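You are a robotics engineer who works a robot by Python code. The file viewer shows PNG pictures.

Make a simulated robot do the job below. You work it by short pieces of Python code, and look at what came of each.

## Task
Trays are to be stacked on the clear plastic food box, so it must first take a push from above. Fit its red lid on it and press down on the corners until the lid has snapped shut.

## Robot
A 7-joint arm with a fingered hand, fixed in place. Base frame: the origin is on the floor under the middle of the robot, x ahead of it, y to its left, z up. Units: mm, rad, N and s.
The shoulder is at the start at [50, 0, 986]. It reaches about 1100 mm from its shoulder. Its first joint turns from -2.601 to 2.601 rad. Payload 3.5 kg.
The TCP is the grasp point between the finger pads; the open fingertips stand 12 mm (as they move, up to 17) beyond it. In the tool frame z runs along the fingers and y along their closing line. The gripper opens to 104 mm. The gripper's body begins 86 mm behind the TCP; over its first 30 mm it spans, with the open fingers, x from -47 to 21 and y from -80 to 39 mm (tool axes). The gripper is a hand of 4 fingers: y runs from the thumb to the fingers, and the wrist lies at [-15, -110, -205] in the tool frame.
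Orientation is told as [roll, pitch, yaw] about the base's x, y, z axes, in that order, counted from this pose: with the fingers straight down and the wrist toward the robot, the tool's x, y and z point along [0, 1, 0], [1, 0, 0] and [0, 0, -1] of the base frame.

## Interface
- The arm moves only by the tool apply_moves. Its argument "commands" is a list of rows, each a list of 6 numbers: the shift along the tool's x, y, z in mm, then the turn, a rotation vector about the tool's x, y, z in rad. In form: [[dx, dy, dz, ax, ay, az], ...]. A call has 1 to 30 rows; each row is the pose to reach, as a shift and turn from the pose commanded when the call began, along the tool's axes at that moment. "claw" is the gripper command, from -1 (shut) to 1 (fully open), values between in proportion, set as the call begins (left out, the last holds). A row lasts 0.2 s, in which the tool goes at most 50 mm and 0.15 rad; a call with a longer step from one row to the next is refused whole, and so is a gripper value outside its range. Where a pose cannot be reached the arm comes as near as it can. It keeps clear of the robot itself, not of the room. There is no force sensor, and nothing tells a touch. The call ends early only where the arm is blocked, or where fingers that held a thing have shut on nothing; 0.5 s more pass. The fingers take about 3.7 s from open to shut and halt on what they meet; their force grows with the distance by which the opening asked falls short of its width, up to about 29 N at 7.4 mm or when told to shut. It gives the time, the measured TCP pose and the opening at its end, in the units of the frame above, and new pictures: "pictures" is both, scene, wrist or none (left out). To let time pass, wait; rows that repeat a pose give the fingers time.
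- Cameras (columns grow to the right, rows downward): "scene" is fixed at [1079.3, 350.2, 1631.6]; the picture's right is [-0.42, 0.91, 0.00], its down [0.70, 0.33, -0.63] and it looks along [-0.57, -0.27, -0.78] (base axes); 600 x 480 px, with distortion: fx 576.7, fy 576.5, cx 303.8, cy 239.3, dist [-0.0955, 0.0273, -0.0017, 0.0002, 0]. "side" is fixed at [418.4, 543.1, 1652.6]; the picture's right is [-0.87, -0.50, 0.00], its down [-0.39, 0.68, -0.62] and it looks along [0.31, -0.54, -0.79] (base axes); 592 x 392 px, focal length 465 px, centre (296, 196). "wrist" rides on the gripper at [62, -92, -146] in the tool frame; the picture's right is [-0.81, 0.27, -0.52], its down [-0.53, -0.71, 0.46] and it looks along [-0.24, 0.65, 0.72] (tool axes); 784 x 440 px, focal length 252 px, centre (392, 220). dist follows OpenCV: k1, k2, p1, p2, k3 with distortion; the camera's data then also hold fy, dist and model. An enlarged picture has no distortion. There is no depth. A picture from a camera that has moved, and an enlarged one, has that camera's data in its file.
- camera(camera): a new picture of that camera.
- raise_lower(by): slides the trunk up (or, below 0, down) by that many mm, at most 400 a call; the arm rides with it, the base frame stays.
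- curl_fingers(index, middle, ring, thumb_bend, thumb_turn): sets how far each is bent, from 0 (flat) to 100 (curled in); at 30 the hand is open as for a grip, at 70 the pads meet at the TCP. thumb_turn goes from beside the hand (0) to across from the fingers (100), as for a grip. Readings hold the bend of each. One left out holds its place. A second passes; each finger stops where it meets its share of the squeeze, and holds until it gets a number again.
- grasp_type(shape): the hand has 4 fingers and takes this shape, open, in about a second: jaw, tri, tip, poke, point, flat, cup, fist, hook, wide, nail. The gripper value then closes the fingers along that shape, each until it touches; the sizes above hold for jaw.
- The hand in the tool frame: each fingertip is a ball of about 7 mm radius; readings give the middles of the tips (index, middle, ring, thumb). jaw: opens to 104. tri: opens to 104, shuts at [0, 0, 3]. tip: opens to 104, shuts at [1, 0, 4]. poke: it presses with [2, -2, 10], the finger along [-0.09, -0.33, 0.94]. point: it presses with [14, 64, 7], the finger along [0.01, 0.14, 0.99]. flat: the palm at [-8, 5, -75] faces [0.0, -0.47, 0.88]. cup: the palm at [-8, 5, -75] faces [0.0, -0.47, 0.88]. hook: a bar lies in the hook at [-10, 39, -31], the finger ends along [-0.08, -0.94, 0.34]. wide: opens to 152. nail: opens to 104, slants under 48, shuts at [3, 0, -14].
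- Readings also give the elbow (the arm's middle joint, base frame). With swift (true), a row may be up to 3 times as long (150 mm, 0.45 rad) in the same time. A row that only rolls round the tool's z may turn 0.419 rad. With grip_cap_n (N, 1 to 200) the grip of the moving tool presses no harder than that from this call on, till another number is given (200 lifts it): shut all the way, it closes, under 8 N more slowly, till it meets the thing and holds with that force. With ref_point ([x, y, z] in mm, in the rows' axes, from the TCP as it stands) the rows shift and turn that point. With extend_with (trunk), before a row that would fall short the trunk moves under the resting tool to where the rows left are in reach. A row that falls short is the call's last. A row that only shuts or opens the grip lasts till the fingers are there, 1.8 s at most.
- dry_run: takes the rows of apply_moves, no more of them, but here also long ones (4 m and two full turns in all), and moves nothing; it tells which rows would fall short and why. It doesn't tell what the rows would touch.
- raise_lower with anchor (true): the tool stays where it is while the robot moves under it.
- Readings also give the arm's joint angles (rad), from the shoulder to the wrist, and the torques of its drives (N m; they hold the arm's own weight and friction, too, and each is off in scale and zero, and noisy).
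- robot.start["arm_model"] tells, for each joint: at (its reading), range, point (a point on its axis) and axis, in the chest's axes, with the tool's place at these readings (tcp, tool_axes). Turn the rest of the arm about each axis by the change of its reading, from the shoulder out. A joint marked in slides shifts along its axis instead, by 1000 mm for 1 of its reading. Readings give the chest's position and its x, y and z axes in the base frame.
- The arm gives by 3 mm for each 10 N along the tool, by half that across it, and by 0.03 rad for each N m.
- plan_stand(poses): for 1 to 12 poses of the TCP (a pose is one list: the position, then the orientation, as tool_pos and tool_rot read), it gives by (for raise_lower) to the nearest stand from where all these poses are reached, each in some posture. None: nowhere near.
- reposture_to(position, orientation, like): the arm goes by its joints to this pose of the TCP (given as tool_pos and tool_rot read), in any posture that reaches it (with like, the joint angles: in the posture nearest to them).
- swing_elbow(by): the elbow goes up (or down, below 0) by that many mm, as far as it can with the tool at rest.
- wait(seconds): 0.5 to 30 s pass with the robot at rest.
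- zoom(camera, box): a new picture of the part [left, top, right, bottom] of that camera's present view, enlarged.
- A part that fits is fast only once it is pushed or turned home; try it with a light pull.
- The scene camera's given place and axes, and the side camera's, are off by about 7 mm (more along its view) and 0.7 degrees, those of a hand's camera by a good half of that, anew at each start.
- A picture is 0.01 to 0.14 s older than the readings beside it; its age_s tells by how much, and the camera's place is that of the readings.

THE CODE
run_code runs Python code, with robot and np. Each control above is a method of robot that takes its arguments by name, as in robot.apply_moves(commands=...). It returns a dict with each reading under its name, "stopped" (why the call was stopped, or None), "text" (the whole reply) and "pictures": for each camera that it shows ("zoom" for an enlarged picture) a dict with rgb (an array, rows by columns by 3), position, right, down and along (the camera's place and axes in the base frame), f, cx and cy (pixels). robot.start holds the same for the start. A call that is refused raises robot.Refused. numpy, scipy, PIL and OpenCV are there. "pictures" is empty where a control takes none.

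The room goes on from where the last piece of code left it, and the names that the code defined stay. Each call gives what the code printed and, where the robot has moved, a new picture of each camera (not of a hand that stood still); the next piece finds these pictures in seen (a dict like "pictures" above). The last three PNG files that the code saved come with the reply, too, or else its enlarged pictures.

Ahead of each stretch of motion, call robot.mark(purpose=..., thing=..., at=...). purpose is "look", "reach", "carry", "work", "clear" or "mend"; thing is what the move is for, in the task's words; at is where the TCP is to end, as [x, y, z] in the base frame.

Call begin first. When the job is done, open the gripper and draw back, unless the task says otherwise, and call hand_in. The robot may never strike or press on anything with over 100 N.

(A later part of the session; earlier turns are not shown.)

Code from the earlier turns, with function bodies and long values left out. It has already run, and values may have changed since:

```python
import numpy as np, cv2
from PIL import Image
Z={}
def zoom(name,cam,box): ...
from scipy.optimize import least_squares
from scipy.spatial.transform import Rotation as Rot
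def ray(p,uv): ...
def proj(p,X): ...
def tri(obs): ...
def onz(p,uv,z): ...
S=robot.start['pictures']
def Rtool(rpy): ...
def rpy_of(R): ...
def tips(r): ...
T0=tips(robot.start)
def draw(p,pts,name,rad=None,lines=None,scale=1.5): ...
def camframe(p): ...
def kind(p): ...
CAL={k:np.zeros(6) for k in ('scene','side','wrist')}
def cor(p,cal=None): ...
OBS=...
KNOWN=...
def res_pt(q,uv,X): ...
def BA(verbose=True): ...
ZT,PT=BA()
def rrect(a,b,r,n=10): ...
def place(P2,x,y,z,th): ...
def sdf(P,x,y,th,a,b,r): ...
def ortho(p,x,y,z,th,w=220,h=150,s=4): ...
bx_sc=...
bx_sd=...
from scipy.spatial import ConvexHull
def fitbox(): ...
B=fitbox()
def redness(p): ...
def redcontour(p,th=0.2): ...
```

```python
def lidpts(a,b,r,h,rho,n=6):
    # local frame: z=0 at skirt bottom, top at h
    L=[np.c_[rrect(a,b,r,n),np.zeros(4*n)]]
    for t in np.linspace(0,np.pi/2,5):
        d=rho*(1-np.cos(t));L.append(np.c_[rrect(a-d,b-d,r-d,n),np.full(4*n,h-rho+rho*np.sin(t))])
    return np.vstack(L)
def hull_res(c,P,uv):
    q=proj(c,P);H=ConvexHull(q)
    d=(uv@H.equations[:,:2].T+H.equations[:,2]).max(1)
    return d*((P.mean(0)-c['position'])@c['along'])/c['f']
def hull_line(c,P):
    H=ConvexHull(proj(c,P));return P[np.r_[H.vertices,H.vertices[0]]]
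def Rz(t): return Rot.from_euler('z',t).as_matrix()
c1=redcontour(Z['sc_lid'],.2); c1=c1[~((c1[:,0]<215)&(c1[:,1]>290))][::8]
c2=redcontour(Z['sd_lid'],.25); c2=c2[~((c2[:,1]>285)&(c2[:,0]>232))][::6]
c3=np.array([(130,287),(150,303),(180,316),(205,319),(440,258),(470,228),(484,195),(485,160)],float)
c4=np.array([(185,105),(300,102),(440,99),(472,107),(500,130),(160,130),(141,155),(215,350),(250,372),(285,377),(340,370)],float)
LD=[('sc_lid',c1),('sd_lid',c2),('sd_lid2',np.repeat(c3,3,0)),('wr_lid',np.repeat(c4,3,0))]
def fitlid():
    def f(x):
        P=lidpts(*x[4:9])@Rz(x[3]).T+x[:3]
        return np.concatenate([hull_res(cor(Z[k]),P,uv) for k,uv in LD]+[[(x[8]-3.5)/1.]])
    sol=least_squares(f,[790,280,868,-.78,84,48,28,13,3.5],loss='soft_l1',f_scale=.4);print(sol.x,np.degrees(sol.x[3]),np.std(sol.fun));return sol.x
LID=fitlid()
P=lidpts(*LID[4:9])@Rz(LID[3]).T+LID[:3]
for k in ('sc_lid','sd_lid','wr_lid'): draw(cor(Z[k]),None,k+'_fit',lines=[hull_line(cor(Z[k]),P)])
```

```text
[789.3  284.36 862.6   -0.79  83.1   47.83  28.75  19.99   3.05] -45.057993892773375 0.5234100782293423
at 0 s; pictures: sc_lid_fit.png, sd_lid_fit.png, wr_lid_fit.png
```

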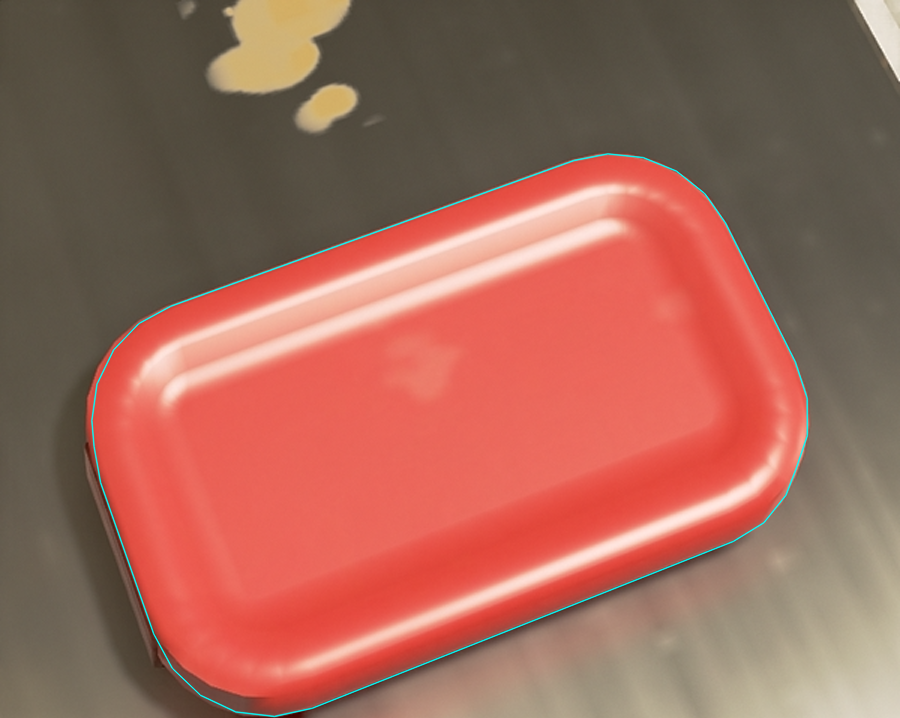

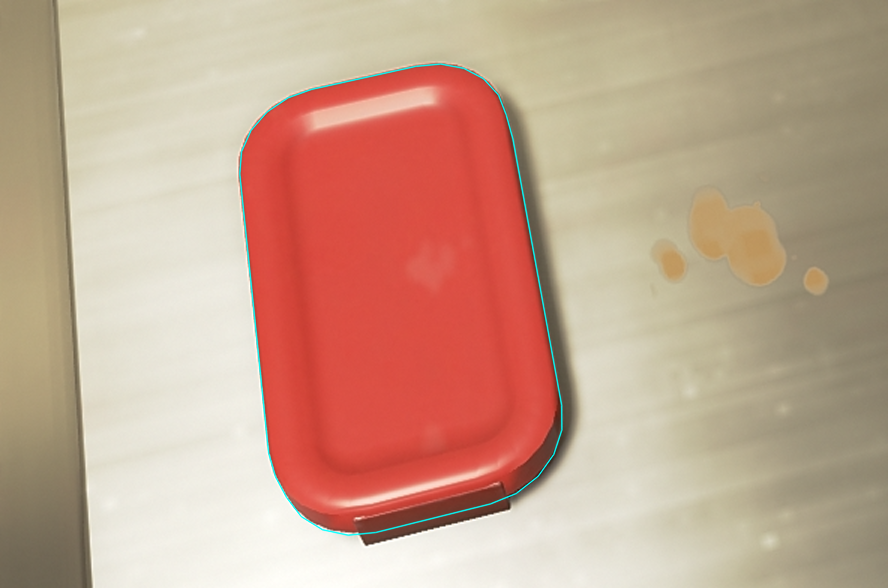

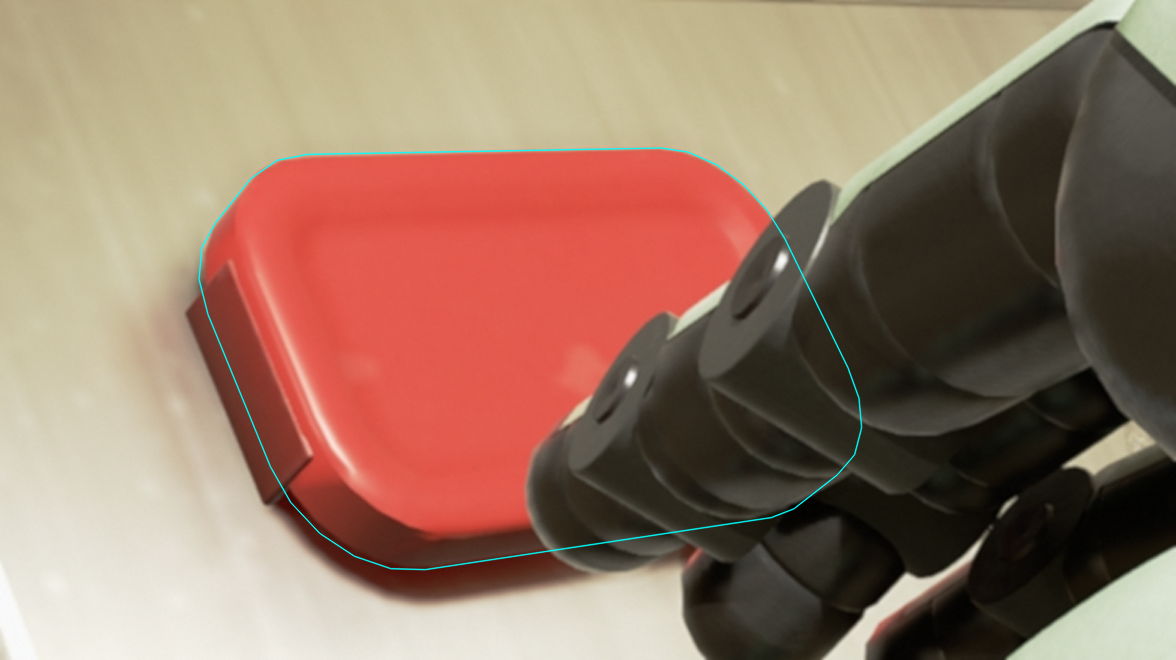

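```python
cs={k:cor(S[k]) for k in S}
print('cap',tri([(cs['scene'],(125,396)),(cs['side'],(188,116))]))
n=np.array([.7071,-.7071,0])
for a,b in [((160,45),(575,139)),((194,40),(589,160))]:
    X,e=tri([(cs['side'],a),(cs['wrist'],b)]);print('socket',X,e,'behind edge',(X-PT['c1'])@n)
print('wall foot',(onz(cs['scene'],(92,195),0)-PT['c1'])@n)
Rb=Rtool([0,0,np.radians(76)]);W=np.array([750,-48,915])+Rb@[-15,-110,-205];print('wrist at box',W,(W-PT['c1'])@n)
CMD={'p':np.array(robot.start['tool_pos'],float),'R':Rtool(robot.start['tool_rot'])}
def rows_for(poses):
    return [list(map(float,np.r_[CMD['R'].T@(p-CMD['p']),Rot.from_matrix(CMD['R'].T@R).as_rotvec()])) for p,R in poses]
Rl=Rtool([0,0,np.radians(45)])
r=robot.dry_run(commands=rows_for([(np.array([789,284,960.]),Rl),(np.array([789,284,876.]),Rl),(np.array([789,284,970.]),Rl),(np.array([750,-48,970.]),Rb),(np.array([750,-48,905.]),Rb)]))
print(r['text'])
zoom('sd_w','side',[400,255,592,392])
```

```text
cap (array([ 922.19,   80.44, 1067.35]), [0.2, 0.2])
socket [1034.68   -0.25 1135.68] [2.6, 2.6] behind edge 22.514140680642235
socket [ 990.26  -46.03 1133.76] [1.4, 1.4] behind edge 23.47914355264642
wall foot 24.049249613372005
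wrist at box [ 737.94 -158.36 1120.  ] -75.50488224117757
would fall short: row 4, 5 (row 4: the arm would meet the robot's body; short by 76.0 mm and 0.122 rad; the last pose is in reach with the trunk moved by 50.0 mm; with extend_with the robot looks for a place from which the rows are in reach)
fingertips at the last pose, as now bent (base frame): [[758.0, 8.0, 902.0], [775.0, 5.0, 901.0], [791.0, 1.0, 905.0], [736.0, -107.0, 903.0]]
sd_w (392, 592, 3) {'position': array([ 418.4,  543.1, 1652.6]), 'right': array([-0.87, -0.5 ,  0.  ]), 'down': array([-0.39,  0.68, -0.62]), 'along': array([ 0.31, -0.54, -0.79]), 'f': 1330.2, 'cx': -254.9, 'cy': -168.8, 'age_s': 0.11}
at 0 s; pictures: scene, wrist, side, sd_w.png
```

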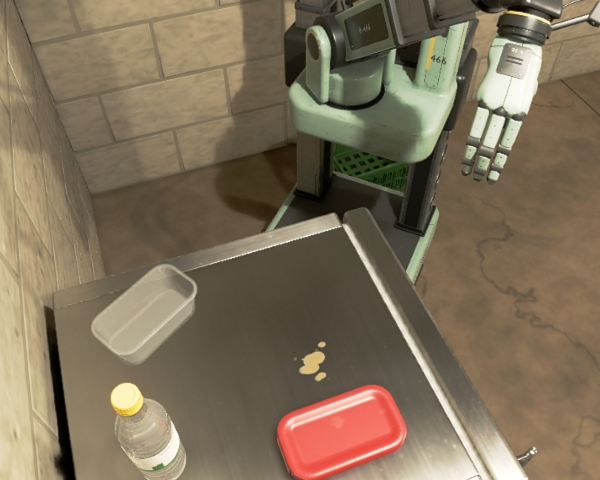

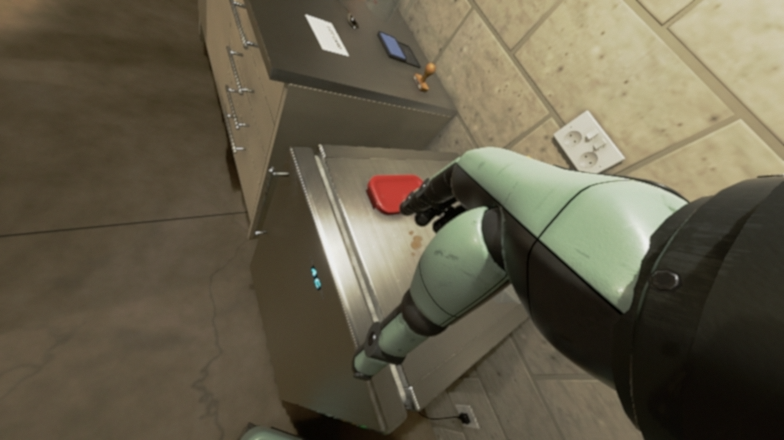

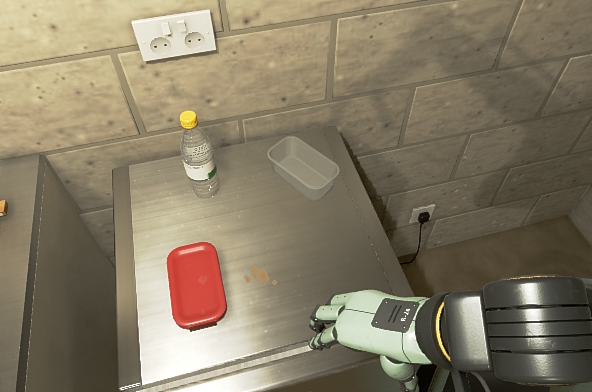

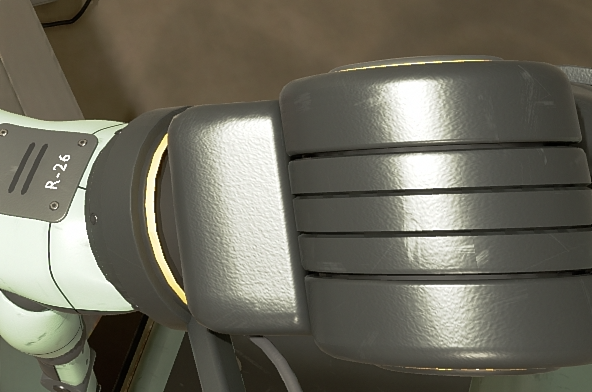

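```python
for zz in (915,970,1000,1050):
  for yw in (76,82):
    r=robot.plan_stand(poses=[[789,284,876,0,0,np.radians(45)],[750,-48,zz,0,0,np.radians(yw)]]);print(zz,yw,r['text'])
```

```text
915 76 by: 100.0
915 82 by: 100.0
970 76 by: 100.0
970 82 by: 200.0
1000 76 by: 200.0
1000 82 by: 200.0
1050 76 by: 200.0
1050 82 by: 200.0
at 0 s; pictures: scene, wrist, side
```

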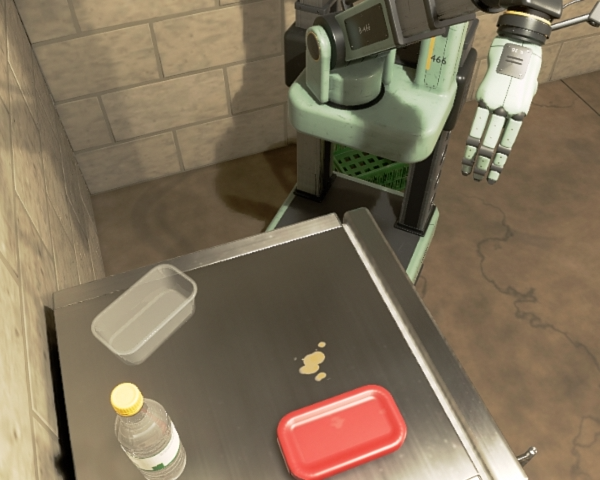

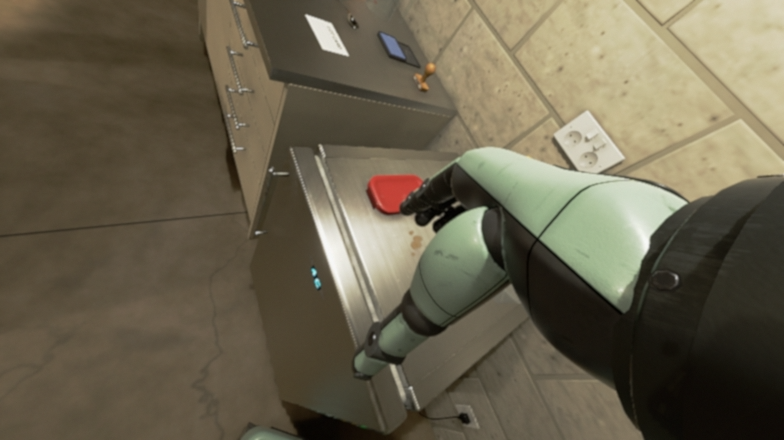

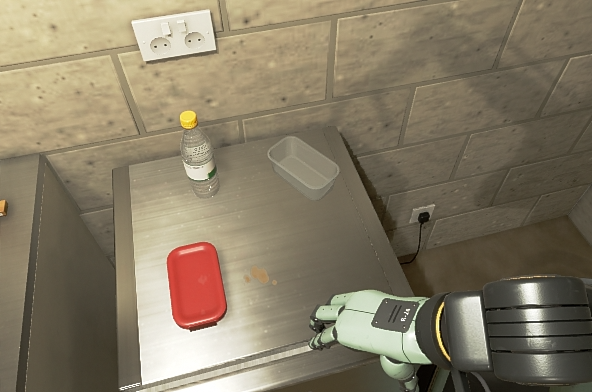

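```python
from scipy.spatial.transform import Slerp
from scipy.interpolate import BSpline
LOG=[]
def show(r):
    LOG.append(r)
    print('t',r['time_s'],'stopped',r['stopped'],'pos',r['tool_pos'],'rot',r['tool_rot'],'w',r['grip_width'],'| cmd',CMD['p'],np.round(rpy_of(CMD['R']),4).tolist())
    print('  bend',r['bend'],'tips',r['fingertips']);print('  q',r['joint angles'],'tau',r['joint torques'],'chest',r['chest position'])
def sync(r): CMD['p']=np.array(r['tool_pos'],float);CMD['R']=Rtool(r['tool_rot'])
def path(via,R1=None,step=35,rstep=.11,nmin=2,r0=0,r1=1):
    C=np.array([CMD['p']]+[np.array(v,float) for v in via]);k=min(2,len(C)-1)
    t=np.r_[np.zeros(k),np.linspace(0,1,len(C)-k+1),np.ones(k)]
    D=BSpline(t,C,k)(np.linspace(0,1,600));s=np.r_[0,np.cumsum(np.linalg.norm(np.diff(D,axis=0),axis=1))]
    R1=CMD['R'] if R1 is None else R1
    ang=Rot.from_matrix(CMD['R'].T@R1).magnitude()/(r1-r0)
    n=max(nmin,int(np.ceil(1.3*max(s[-1]/step,ang/rstep))))
    u=np.arange(1,n+1)/n;u=.4*u+.6*(3*u*u-2*u**3)
    sl=Slerp([0,1],Rot.from_matrix([CMD['R'],R1]))
    return [(np.array([np.interp(a*s[-1],s,D[:,i]) for i in range(3)]),sl(float(np.clip((a-r0)/(r1-r0),0,1))).as_matrix()) for a in u]
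def run(poses,**kw):
    r=robot.apply_moves(commands=rows_for(poses),**kw)
    CMD['p'],CMD['R']=poses[-1][0].copy(),poses[-1][1].copy()
    show(r)
    if r['stopped']: print(r['text'])
    return r
robot.mark(purpose='reach',thing='red lid',at=[789,284,876])
r=robot.raise_lower(by=170,anchor=True);show(r);sync(r)
r=robot.grasp_type(shape='wide');show(r)
hov=np.array([789.3,284.4,930])+Rl@[3,0,0]
ps=path([[hov[0]-30,hov[1]+6,1060],hov],Rl,step=42,r1=.85)
d=robot.dry_run(commands=rows_for(ps+[(np.array([750,-48,970.]),Rb),(np.array([750,-48,905.]),Rb)]));print(d['text'])
if 'would fall short' not in d['text']:
    r=run(ps,claw=0.6)
```

```text
t 3.0 stopped None pos [443.3, 354.1, 1125.5] rot [-0.001, -0.003, 0.0] w 103.7 | cmd [ 443.5  353.2 1125.2] [0.001, -0.001, 0.0]
  bend [30.0, 30.0, 30.0, 30.0, 97.0] tips [[5.8, 58.1, 2.3], [-10.8, 59.1, 4.1], [-27.9, 58.4, -0.5], [0.2, -58.6, 2.3]]
  q [-0.873, 1.948, 0.037, 0.037, -0.48, -1.504, 0.794] tau [1.46, 15.15, 17.37, 9.44, -0.64, 0.32, -0.4] chest [-0.6, 0.9, 1153.9]
t 3.9 stopped None pos [443.2, 354.1, 1126.0] rot [-0.001, -0.003, 0.0] w 150.0 | cmd [ 443.3  354.1 1125.5] [-0.001, -0.003, -0.0]
  bend [14.0, 17.0, 14.0, 0.0, 100.0] tips [[6.0, 82.6, -14.4], [-10.5, 82.1, -12.4], [-28.3, 82.2, -14.6], [-0.8, -82.2, -13.8]]
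  q [-0.873, 1.95, 0.037, 0.037, -0.48, -1.506, 0.794] tau [0.89, 14.86, 16.98, 9.29, -0.74, 0.45, -0.37] chest [-0.6, 0.9, 1153.7]
every row is in reach
fingertips at the last pose, as now bent (base frame): [[764.0, 31.0, 918.0], [780.0, 27.0, 917.0], [797.0, 23.0, 918.0], [731.0, -130.0, 917.0]]
t 7.4 stopped None pos [786.1, 285.0, 927.7] rot [0.0, 0.004, 0.786] w 121.6 | cmd [787.18 286.52 930.  ] [0.0, 0.0, 0.7854]
  bend [26.0, 25.0, 24.0, 2.0, 98.0] tips [[5.2, 66.7, -1.8], [-11.5, 68.1, -1.5], [-28.3, 68.5, -4.8], [-0.5, -67.9, -3.1]]
  q [-0.286, 1.541, 0.148, 0.148, 0.351, -0.988, -0.611] tau [1.76, 23.48, 2.22, -1.49, 0.23, 0.31, -0.42] chest [0.7, 0.9, 1153.7]
at 7 s; pictures: scene, wrist, side
```

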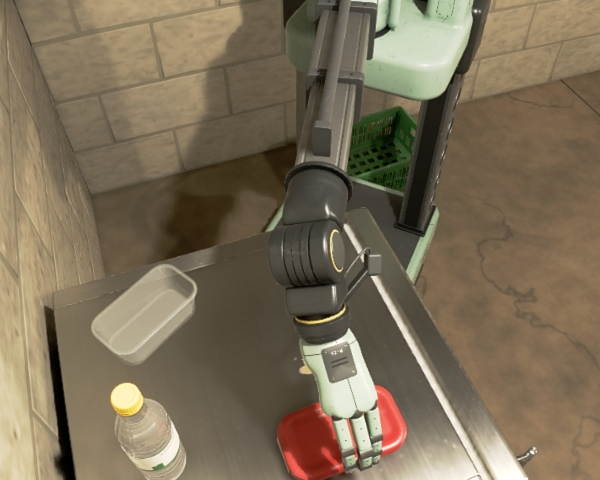

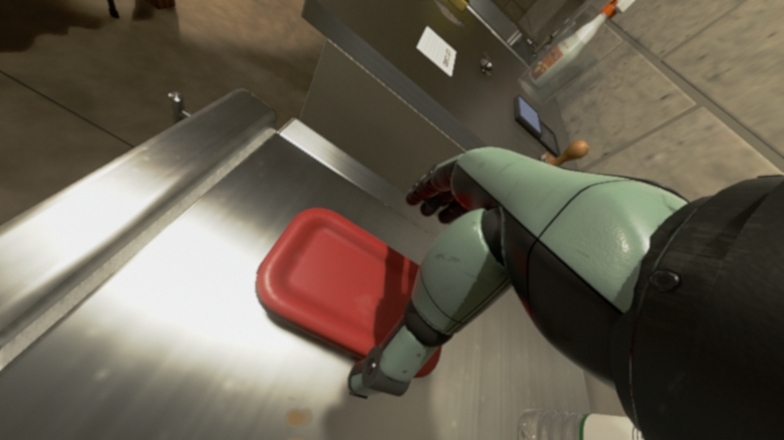

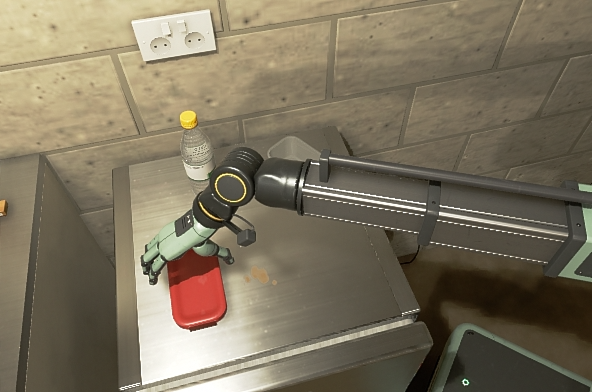

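```python
r1=r;T1=tips(r1);print(T1)
def zat(name,cam,X,half):
    base=seen[cam] if cam=='wrist' else S[cam]
    uv=proj(cor(base),X)[0];h,w=base['rgb'].shape[:2]
    hw=half;hh=half*h/w
    u=np.clip(uv[0],hw,w-hw);v=np.clip(uv[1],hh,h-hh)
    r=robot.zoom(camera=cam,box=[int(round(a)) for a in (u-hw,v-hh,u+hw,v+hh)]);p=r['pictures']['zoom'];Z[name]=p
    return p
p=zat('sc_h1','scene',T1[1],45);draw(cor(p),T1,'a',7)
p=zat('sd_h1','side',(T1[0]+T1[3])/2,55);draw(cor(p),T1,'b',7)
p=zoom('wr_l1','wrist',[140,190,560,440]);P=lidpts(*LID[4:9])@Rz(LID[3]).T+LID[:3]
draw(cor(p),np.array([PT[k] for k in ('s5','s6','L1','L2')]+list(T1)),'wr_l1',lines=[hull_line(cor(p),P)])
print(Rtool(r1['tool_rot']).T@(p['position']-r1['tool_pos']))
```

```text
[[829.56 335.87 929.23]
 [842.37 325.06 928.93]
 [854.54 313.48 932.23]
 [738.48 236.61 931.07]]
wr_l1 (440, 784, 3) {'position': array([ 675.3,  263.6, 1074. ]), 'right': array([ 0.77, -0.38,  0.52]), 'down': array([-0.13, -0.88, -0.45]), 'along': array([ 0.63,  0.28, -0.73]), 'f': 442.8, 'cx': 465.9, 'cy': 52.8, 'age_s': 0.103}
[  63.27  -94.03 -145.93]
at 7 s; pictures: a.png, b.png, wr_l1.png
```

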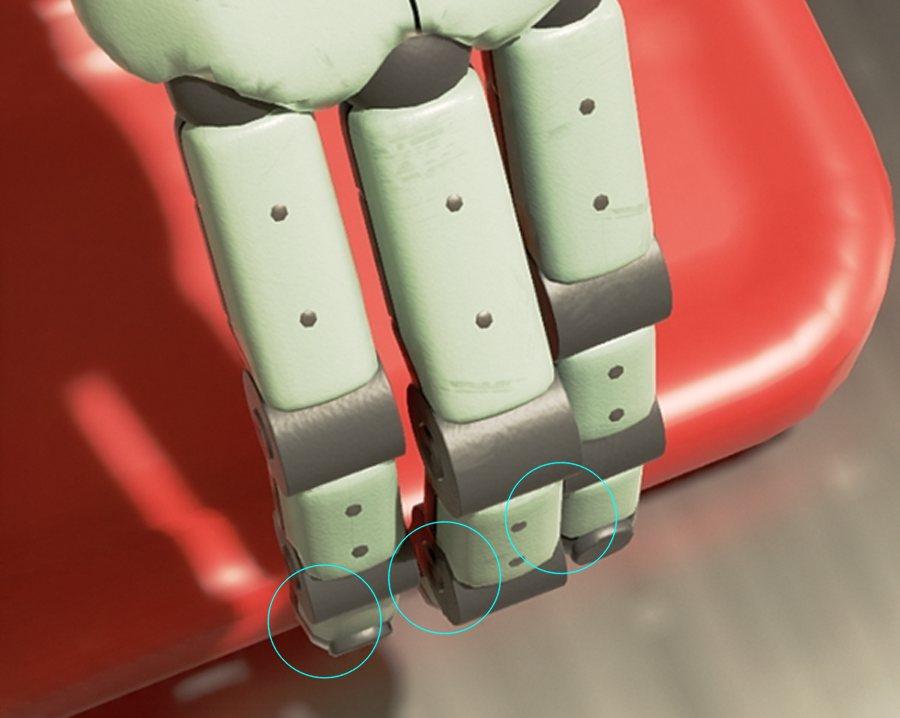

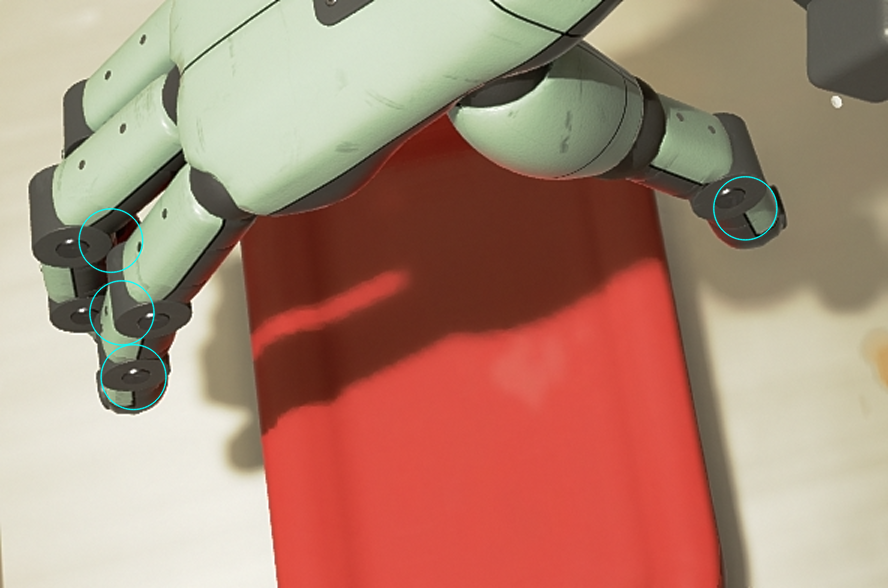

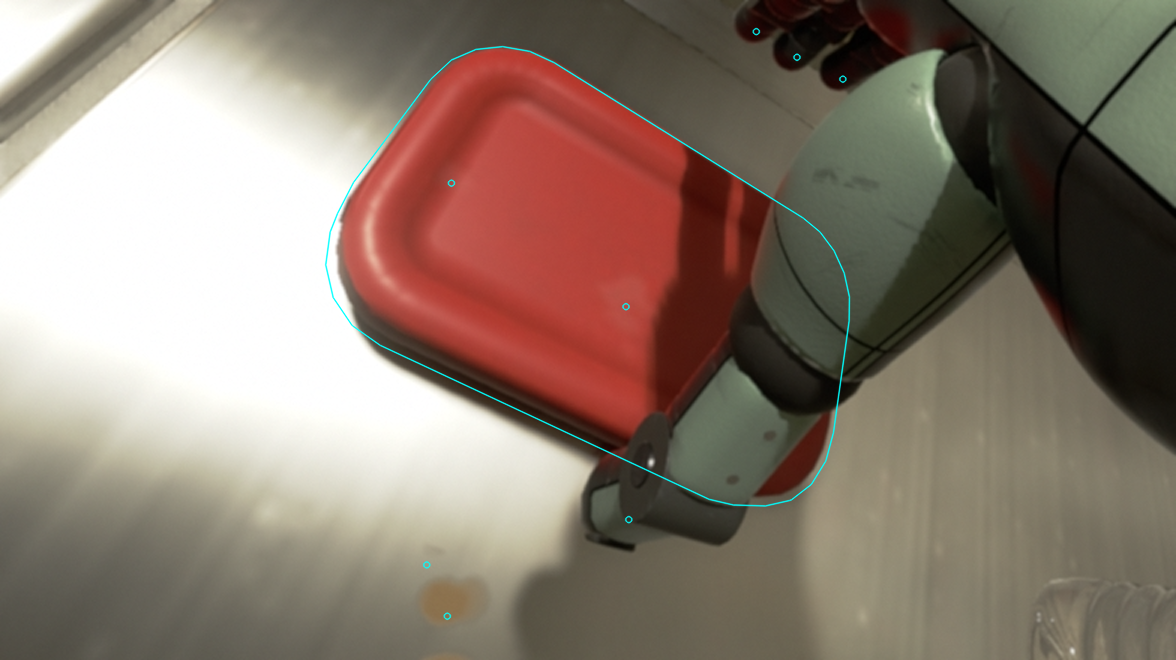

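```python
p=zat('wr_s1','wrist',PT['s5'],60);draw(cor(p),np.array([PT[k] for k in ('s5','s6')]),'a',scale=1)
p=zat('wr_c31','wrist',PT['c3'],60);draw(cor(p),np.array([PT[k] for k in ('c3','c3b')]),'b',scale=1)
p=zat('sd_c2','side',PT['c2'],30);draw(cor(p),np.array([PT[k] for k in ('c2','c2b')]),'c',scale=1)
```

```text
at 7 s; pictures: a.png, b.png, c.png
```

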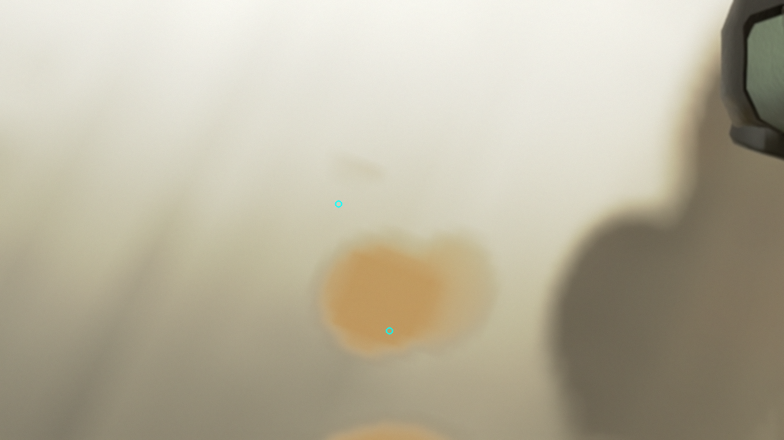

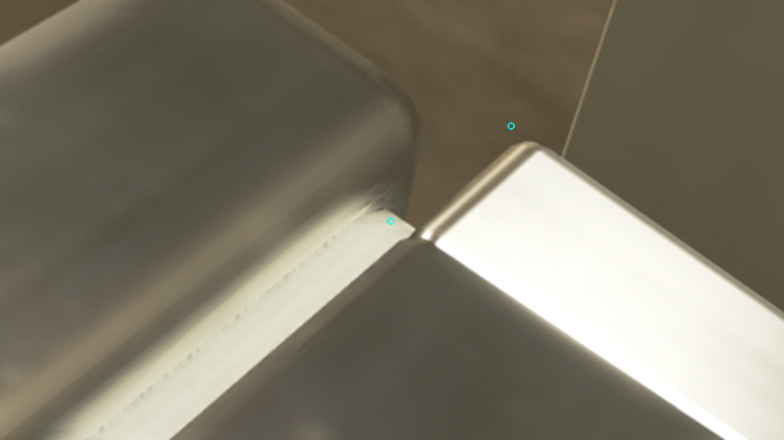

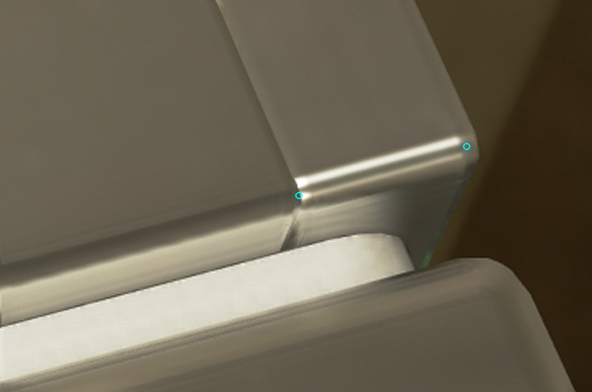

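```python
OBS['s5'].append(('wr_s1',(402,290),.4));OBS['s6'].append(('wr_s1',(357,167),.5))
OBS['c3'].append(('wr_c31',(428,239),1));OBS['c3b'].append(('wr_c31',(531,147),1.5))
OBS['c2'].append(('sd_c2',(299,192),1));OBS['c2b'].append(('sd_c2',(467,146),1.5))
OBS['L1'].append(('wr_l1',(626/1.5,299/1.5),1.5))
KNOWN+=[('sc_h1',(340/1.5,603/1.5),T1[2],1.5),('sc_h1',(470/1.5,565/1.5),T1[1],2),('sc_h1',(587/1.5,505/1.5),T1[0],1.5),
        ('sd_h1',(134/1.5,381/1.5),T1[0],1),('sd_h1',(745/1.5,216/1.5),T1[3],1),
        ('wr_l1',(756/1.5,21/1.5),T1[0],.8),('wr_l1',(794/1.5,50/1.5),T1[1],.8),('wr_l1',(841/1.5,70/1.5),T1[2],.8),('wr_l1',(618/1.5,503/1.5),T1[3],1.2)]
WN={}
def wkey(p): return tuple(np.round(p['position'],1))
def cor(p,cal=None,wn=None):
    cal=CAL if cal is None else cal; wn=WN if wn is None else wn
    k=kind(p);e=cal[k]
    if k=='wrist': e=e+wn.get(wkey(p),0)
    A=camframe(p);u,_,vt=np.linalg.svd(A);A=u@vt
    q=dict(p); q['position']=np.array(p['position'])+e[:3]@A
    q['right'],q['down'],q['along']=Rot.from_rotvec(e[3:]).as_matrix()@A
    return q
def posekey(z): return int(z[-1]) if z[-1].isdigit() else 0
def BA(verbose=True):
    names=list(OBS)
    wk=sorted({wkey(Z[z]) for n in names for z,_,_ in OBS[n] if kind(Z[z])=='wrist'})
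    pk=sorted({posekey(k[0]) for k in KNOWN})
    X0=[tri([(cor(Z[z]),uv) for z,uv,s in OBS[n]])[0] for n in names]
    nw=len(wk);o=18+6*nw;o2=o+3*len(pk)
    x0=np.r_[CAL['scene'],CAL['side'],CAL['wrist'],np.zeros(6*nw+3*len(pk)),856,np.ravel(X0)]
    def f(x,pr=False):
        cal={'scene':x[:6],'side':x[6:12],'wrist':x[12:18]};wn=dict(zip(wk,x[18:o].reshape(-1,6)));pn=dict(zip(pk,x[o:o2].reshape(-1,3)))
        zt=x[o2];P=x[o2+1:].reshape(-1,3)
        C={}
        def g(z):
            if z not in C: C[z]=cor(Z[z],cal,wn)
            return C[z]
        sg=np.array([5,5,10,.009,.009,.009])
        r=[x[:6]/sg,x[6:12]/sg,x[12:18]/(sg*.6),x[18:o]/np.tile([.8,.8,.8,.002,.002,.002],nw),x[o:o2]/.8]
        for n,X in zip(names,P):
            for z,uv,s in OBS[n]:
                e=res_pt(g(z),uv,X);r.append(e/s)
                if pr and np.abs(e/s).max()>1.5: print(n,z,e)
            if n[0]=='s': r.append([(X[2]-zt)/.2])
            if n[0]=='c': r.append([(X[2]-zt+1)/1.])
        for z,uv,X,s in KNOWN:
            e=res_pt(g(z),uv,X+pn[posekey(z)]);r.append(e/s)
            if pr: print('known',z,e)
        return np.concatenate(r)
    sol=least_squares(f,x0,x_scale=np.r_[np.tile([1,1,1,.001,.001,.001],3+nw),np.ones(len(x0)-o)])
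    x=sol.x;f(x,verbose)
    sd=np.sqrt(np.diag(np.linalg.inv(sol.jac.T@sol.jac)))
    for i,k in enumerate(('scene','side','wrist')):
        CAL[k]=x[6*i:6*i+6].copy();print(k,CAL[k][:3],np.degrees(CAL[k][3:]))
    WN.update(dict(zip(wk,x[18:o].reshape(-1,6))));print([(v[:3],np.degrees(v[3:])) for v in WN.values()],x[o:o2])
    print('cost',sol.cost,'zt',x[o2],sd[o2])
    PT=dict(zip(names,x[o2+1:].reshape(-1,3)))
    if verbose:
        for n,s in zip(names,sd[o2+1:].reshape(-1,3)): print(n,PT[n],s)
    return x[o2],PT
ZT,PT=BA()
c5=redcontour(Z['wr_l1'],.25);c5=c5[(c5[:,1]<130)&(c5[:,0]<490)][::6]
LD.append(('wr_l1',c5))
LID=fitlid();B=fitbox()
P=lidpts(*LID[4:9])@Rz(LID[3]).T+LID[:3]
p=Z['wr_l1'];draw(cor(p),np.array([PT[k] for k in ('s5','s6','L1','L2')]+list(T1)),'wr_l1',lines=[hull_line(cor(p),P)])
```

```text
known sc_h [0.15 0.01]
known sc_h [0.38 0.1 ]
known sc_h [ 0.   -0.98]
known sd_h [ 1.01 -0.55]
known wr_f [-0.07 -0.14]
known wr_f [-0.54 -0.5 ]
known wr_f [0.07 0.72]
known wr_t [ 0.13 -1.9 ]
known sc_h1 [ 0.55 -0.32]
known sc_h1 [-0.85 -1.  ]
known sc_h1 [-1.07 -0.89]
known sd_h1 [0.12 0.17]
known sd_h1 [-0.2  -0.84]
known wr_l1 [-0.56  0.81]
known wr_l1 [ 0.22 -0.29]
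known wr_l1 [-0.28  0.3 ]
known wr_l1 [ 1.41 -1.06]
scene [ 1.68 -4.32 -4.33] [-0.22 -0.69 -0.45]
side [ 4.75 -3.53 -0.57] [ 0.    0.78 -0.09]
wrist [-0.92 -2.3   8.62] [0.21 0.16 0.05]
[(array([-0.18, -0.67,  0.79]), array([ 0.02, -0.05, -0.05])), (array([ 0.12,  0.5 , -0.64]), array([0.  , 0.08, 0.06]))] [-0.28 -0.49 -0.27 -0.13  0.96  0.18]
cost 21.682911559524182 zt 852.7737992054828 1.2931842096223076
s1 [669.54 201.76 852.84] [0.89 0.97 1.3 ]
s2 [681.29 197.62 852.79] [0.9  0.98 1.3 ]
s3 [704.83 185.8  852.77] [0.92 0.99 1.3 ]
s4 [708.57 174.88 852.78] [0.99 1.07 1.31]
s5 [719.78 221.27 852.77] [0.88 0.91 1.3 ]
s6 [718.18 233.89 852.79] [0.89 0.89 1.3 ]
c1 [ 791.9  -217.69  851.4 ] [1.91 2.65 1.63]
c1b [ 766.76 -241.92  851.55] [2.1  2.94 1.62]
c2 [433.37 140.66 851.76] [1.3  1.58 1.57]
c2b [409.79 116.09 851.71] [1.51 1.84 1.6 ]
c3 [765.43 472.34 850.82] [1.16 1.02 1.42]
c3b [789.86 496.75 851.13] [1.45 1.25 1.51]
L1 [783.08 273.11 874.67] [1.02 0.95 1.69]
L2 [743.89 323.95 873.74] [1.06 0.94 1.68]
[791.57 283.31 859.46  -0.79  83.89  48.21  28.65  17.64   0.6 ] -45.01606359971373 0.5628477348865412
[751.55 -52.18  -0.25  81.34  45.37  26.49 909.47] -14.103518447744543 [-0.12  0.01  0.32 -0.43  0.41  1.03 -0.32  0.18 -0.24 -0.93 -0.35 -1.31
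 -0.08 -0.65 -0.16 -0.17  0.85 -0.62 -0.35  0.25  0.04 -0.44  1.14 -0.23
 -1.15  0.26 -0.1  -0.41  0.02  0.14 -0.33  1.03  0.49  1.54  0.88 -0.18]
at 7 s; pictures: wr_l1.png
```

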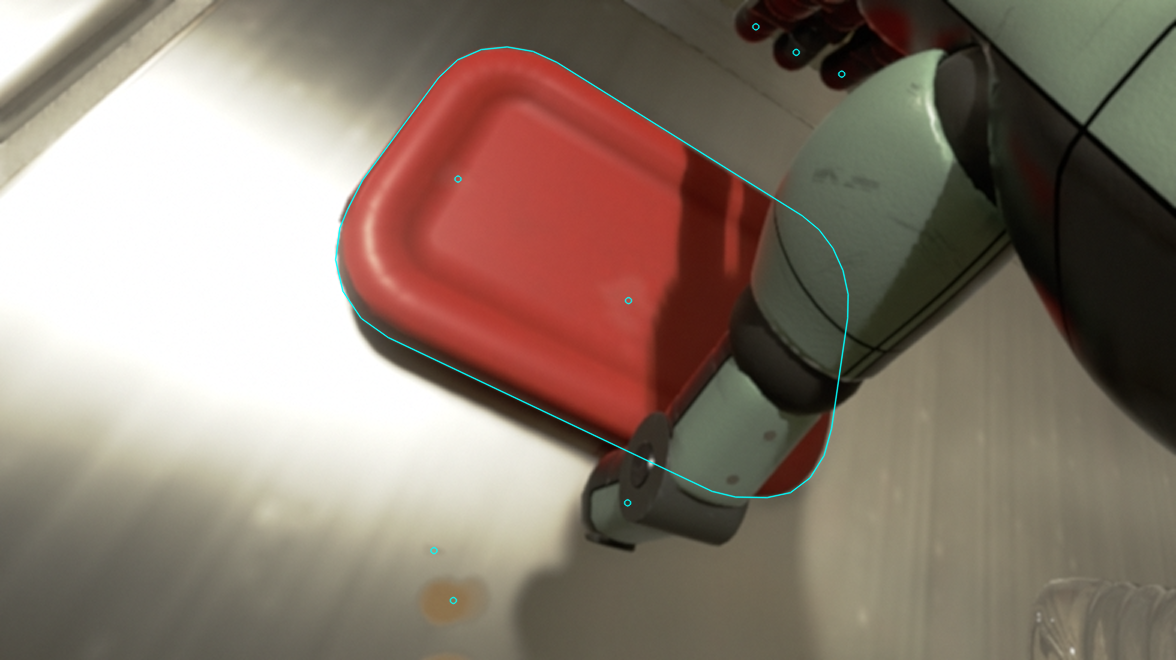

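```python
# re-anchor my record of the commanded pose on the measured one (no motion)
CMD['p']=np.array([786.1,285.6,928.0]);CMD['R']=Rtool([0,0.003,np.radians(45)])
g=np.array([791.6,283.3,871.])+Rl@[3,0,0]
robot.mark(purpose='reach',thing='red lid',at=[float(v) for v in g])
r=run(path([g],Rl,step=20))
r=run([(g,Rl)],claw=-1,grip_cap_n=12)
print(r['text'])
```

```text
t 8.7 stopped None pos [790.0, 284.5, 870.9] rot [0.0, 0.004, 0.786] w 121.6 | cmd [789.48 285.42 871.  ] [0.0, 0.0, 0.7854]
  bend [26.0, 25.0, 24.0, 2.0, 98.0] tips [[5.2, 66.7, -1.8], [-11.5, 68.1, -1.5], [-28.3, 68.5, -4.8], [-0.5, -67.9, -3.1]]
  q [-0.283, 1.461, 0.152, 0.152, 0.374, -0.915, -0.649] tau [1.15, 22.73, -1.69, -4.46, 0.23, 0.5, -0.4] chest [0.8, 0.8, 1153.7]
t 10.6 stopped None pos [789.9, 284.6, 872.4] rot [-0.002, 0.005, 0.786] w 97.4 | cmd [789.48 285.42 871.  ] [0.0, 0.0, 0.7854]
  bend [36.0, 36.0, 36.0, 33.0, 97.0] tips [[6.1, 50.9, 4.0], [-11.5, 51.5, 4.4], [-27.8, 52.1, -0.3], [0.7, -57.2, 1.9]]
  q [-0.283, 1.463, 0.152, 0.152, 0.372, -0.916, -0.648] tau [0.71, 21.77, -0.45, -2.89, 0.13, 0.46, -0.34] chest [0.6, 0.8, 1153.7]
time_s: 10.6
tool_pos: [789.9, 284.6, 872.4]
tool_rot: [-0.002, 0.005, 0.786]
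grip_width: 97.4
shape: wide
bend: [36.0, 36.0, 36.0, 33.0, 97.0]
fingertips: [[6.1, 50.9, 4.0], [-11.5, 51.5, 4.4], [-27.8, 52.1, -0.3], [0.7, -57.2, 1.9]]
joint angles: [-0.283, 1.463, 0.152, 0.152, 0.372, -0.916, -0.648]
joint torques: [0.71, 21.77, -0.45, -2.89, 0.13, 0.46, -0.34]
elbow: [628.8, 169.2, 1089.9]
joints allow a turn about the tool's z of: [2.793, -1.571]
trunk travel left (down, up): [-641.0, 69.0]
chest position: [0.6, 0.8, 1153.7]
chest axes: [[1.0, 0.0, 0.0003], [0.0, 1.0, -0.0007], [-0.0003, 0.0007, 1.0]]
at 11 s; pictures: scene, wrist, side
```

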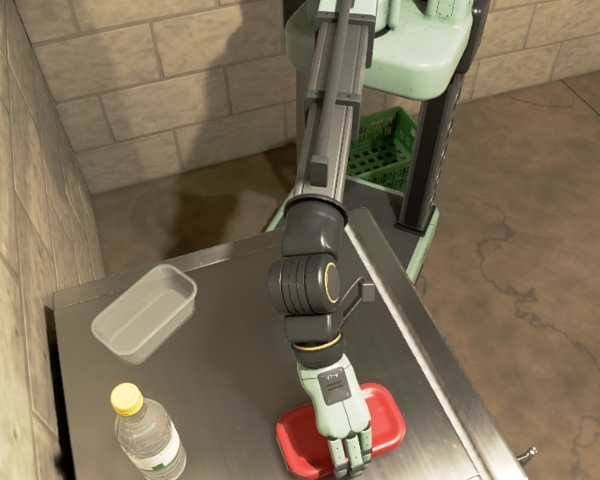

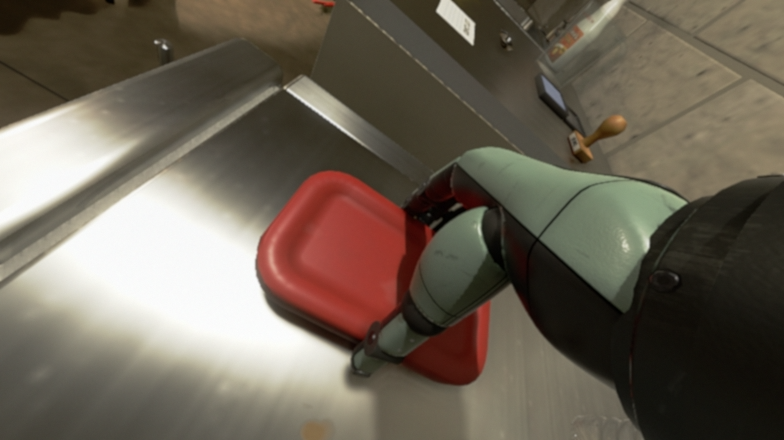

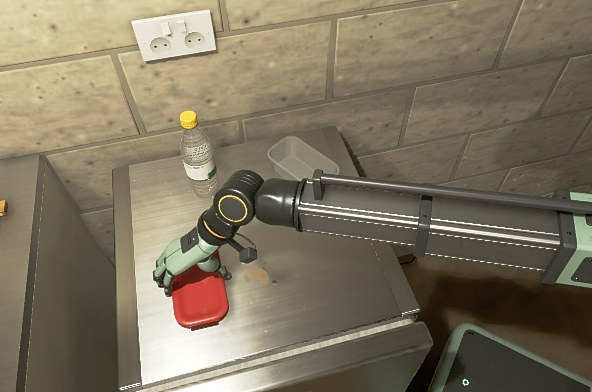

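```python
r2=r;T2=tips(r2)
p=zat('sd_l2','side',LID[:3],75);draw(cor(p),T2,'a',7)
p=zat('sc_l2','scene',LID[:3],80);draw(cor(p),T2,'b',7)
p=zoom('wr_l2','wrist',[160,155,600,402]);draw(cor(p),T2,'wr_l2',7)
```

```text
wr_l2 (440, 784, 3) {'position': array([ 679.9,  261.8, 1019.4]), 'right': array([ 0.77, -0.38,  0.52]), 'down': array([-0.13, -0.88, -0.45]), 'along': array([ 0.63,  0.28, -0.73]), 'f': 448.2, 'cx': 413.4, 'cy': 115.8, 'age_s': 0.118}
at 11 s; pictures: a.png, b.png, wr_l2.png
```

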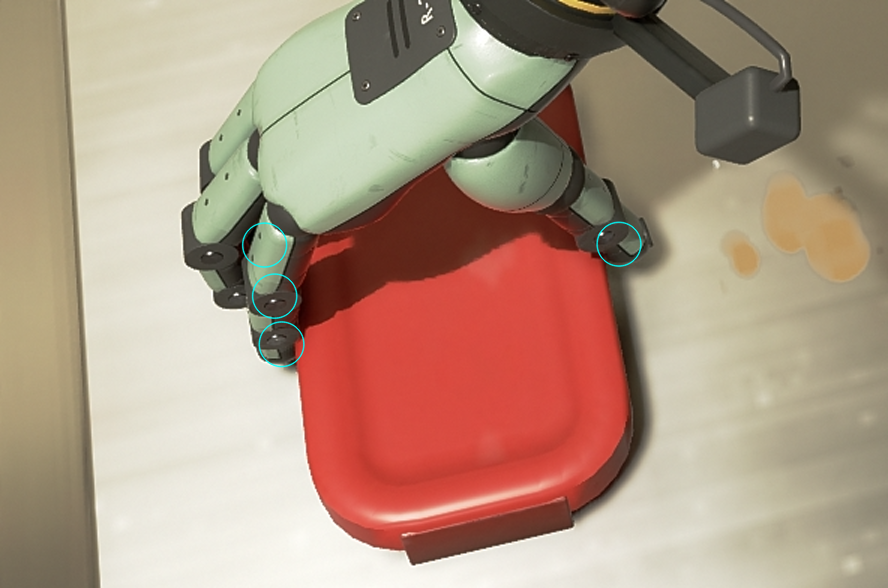

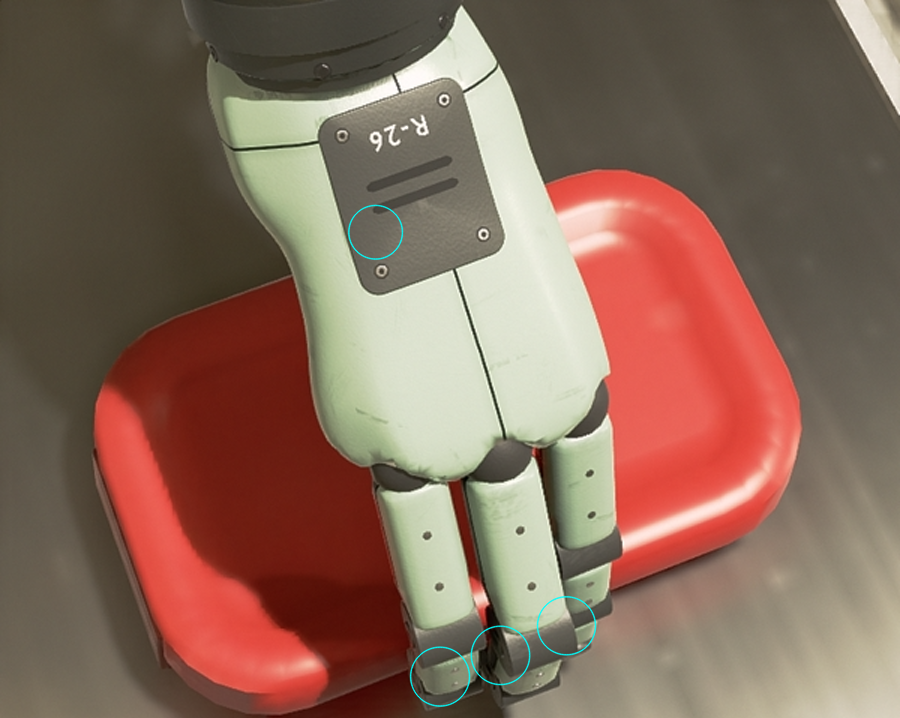

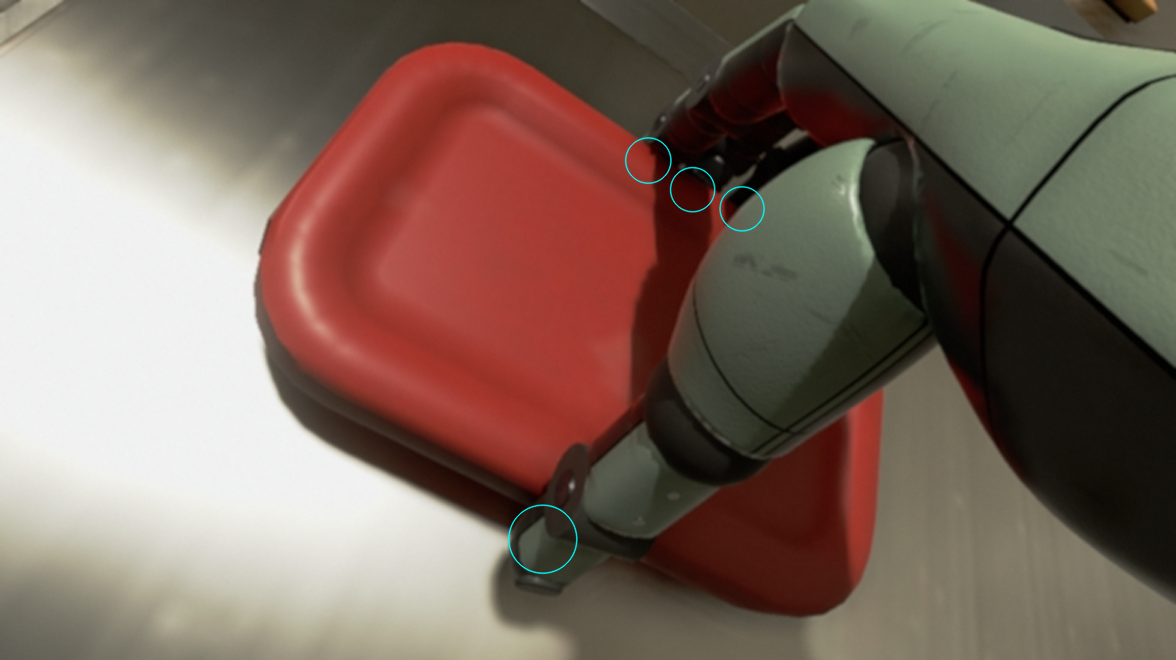

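```python
robot.mark(purpose='carry',thing='red lid',at=[750,-49,912])
r=run(path([g+[0,0,30]],step=14));r3=r
```

```text
t 11.6 stopped None pos [790.0, 285.1, 902.4] rot [0.0, 0.002, 0.786] w 92.1 | cmd [789.48 285.42 901.  ] [0.0, 0.0, 0.7854]
  bend [36.0, 36.0, 36.0, 33.0, 98.0] tips [[6.1, 50.9, 4.0], [-11.5, 51.5, 4.4], [-27.7, 51.2, 0.3], [0.7, -57.2, 1.9]]
  q [-0.283, 1.504, 0.152, 0.152, 0.363, -0.955, -0.63] tau [1.54, 23.89, 0.22, -2.65, 0.24, 0.38, -0.37] chest [0.7, 0.8, 1153.7]
at 12 s; pictures: scene, wrist, side
```

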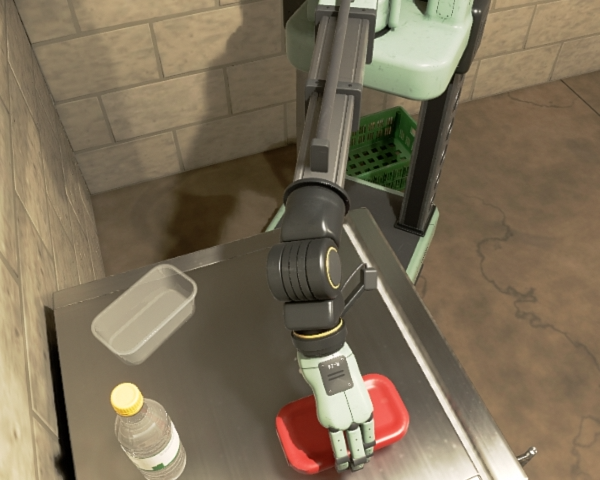

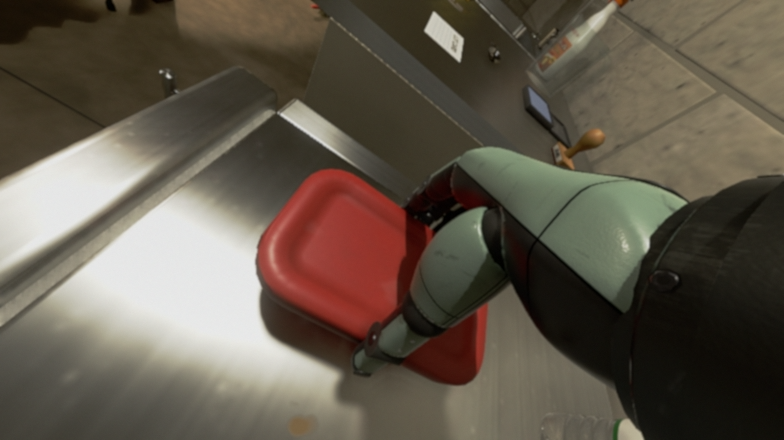

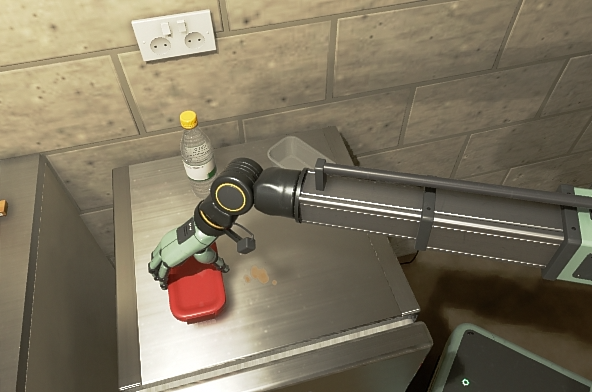

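```python
Lc=LID[:3]+[-2.5,-2.5,30]
zat('sd_l3','side',Lc+[0,0,10],75);zat('sc_l3','scene',Lc+[0,0,10],80);zoom('wr_l3','wrist',[160,155,600,402])
from scipy.ndimage import map_coordinates
def samp(im,uv):
    return map_coordinates(im,[uv[...,1]-.5,uv[...,0]-.5],order=1,mode='nearest')
def red_edges(name,P,rng=4.,spacing=7,masks=()):
    c=cor(Z[name]);q=proj(c,hull_line(c,P));red=cv2.GaussianBlur(redness(c),(0,0),.6);h,w=red.shape
    rgb=cv2.GaussianBlur(c['rgb'].astype(np.float32),(0,0),.7)
    ppm=c['f']/((P.mean(0)-c['position'])@c['along']);cen=q.mean(0)
    s=np.r_[0,np.cumsum(np.linalg.norm(np.diff(q,axis=0),axis=1))];out=[]
    t=np.arange(-rng*ppm,rng*ppm,.25)
    for a in np.arange(0,s[-1],spacing):
        i=min(np.searchsorted(s,a,'right')-1,len(q)-2);d=(q[i+1]-q[i])/(s[i+1]-s[i]);pt=q[i]+d*(a-s[i]);n=np.array([d[1],-d[0]])
        if n@(pt-cen)<0:n=-n
        if not(6<pt[0]<w-6 and 6<pt[1]<h-6):continue
        if any(m[0]<pt[0]<m[2] and m[1]<pt[1]<m[3] for m in masks):continue
        uv=pt+t[:,None]*n;v=samp(red,uv)
        if v[:8].mean()<.18 or v[-8:].mean()>.13:continue
        k=np.where(v>.17)[0][-1]
        col=np.stack([samp(rgb[...,j],uv) for j in range(3)],1);gr=np.linalg.norm(col[4:]-col[:-4],axis=1);gr=np.r_[0,0,gr,0,0]
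        lo,hi=max(k-8,0),min(k+9,len(t));wt=gr[lo:hi]**3
        out.append(pt+n*(wt@t[lo:hi]/wt.sum()))
    return np.array(out)
def drawfit(name,P,pts=None,extra=(),scale=1.5):
    c=cor(Z[name]);draw(c,None,name,lines=[hull_line(c,P)]+list(extra),scale=scale)
    if pts is not None:
        im=np.array(Image.open(name+'.png'))
        for u,v in pts: cv2.circle(im,(int(u*scale),int(v*scale)),2,(255,255,0),-1)
        Image.fromarray(im).save(name+'.png')
SH=np.array([83.8,48.2,28.7,19.5,3.])
def lidP(x,sh=None): return lidpts(*(SH if sh is None else sh))@(Rz(x[5])@Rot.from_euler('xy',x[3:5]).as_matrix()).T+x[:3]
x3=np.r_[Lc,0,0,LID[3]]
E3={k:red_edges(k,lidP(x3)) for k in('sd_l3','sc_l3','wr_l3')}
for k in E3: drawfit(k,lidP(x3),E3[k])
```

```text
wr_l3 (440, 784, 3) {'position': array([ 680.1,  263.9, 1048.3]), 'right': array([ 0.77, -0.38,  0.52]), 'down': array([-0.13, -0.88, -0.45]), 'along': array([ 0.63,  0.28, -0.73]), 'f': 448.2, 'cx': 413.4, 'cy': 115.8, 'age_s': 0.113}
at 12 s; pictures: sd_l3.png, sc_l3.png, wr_l3.png
```

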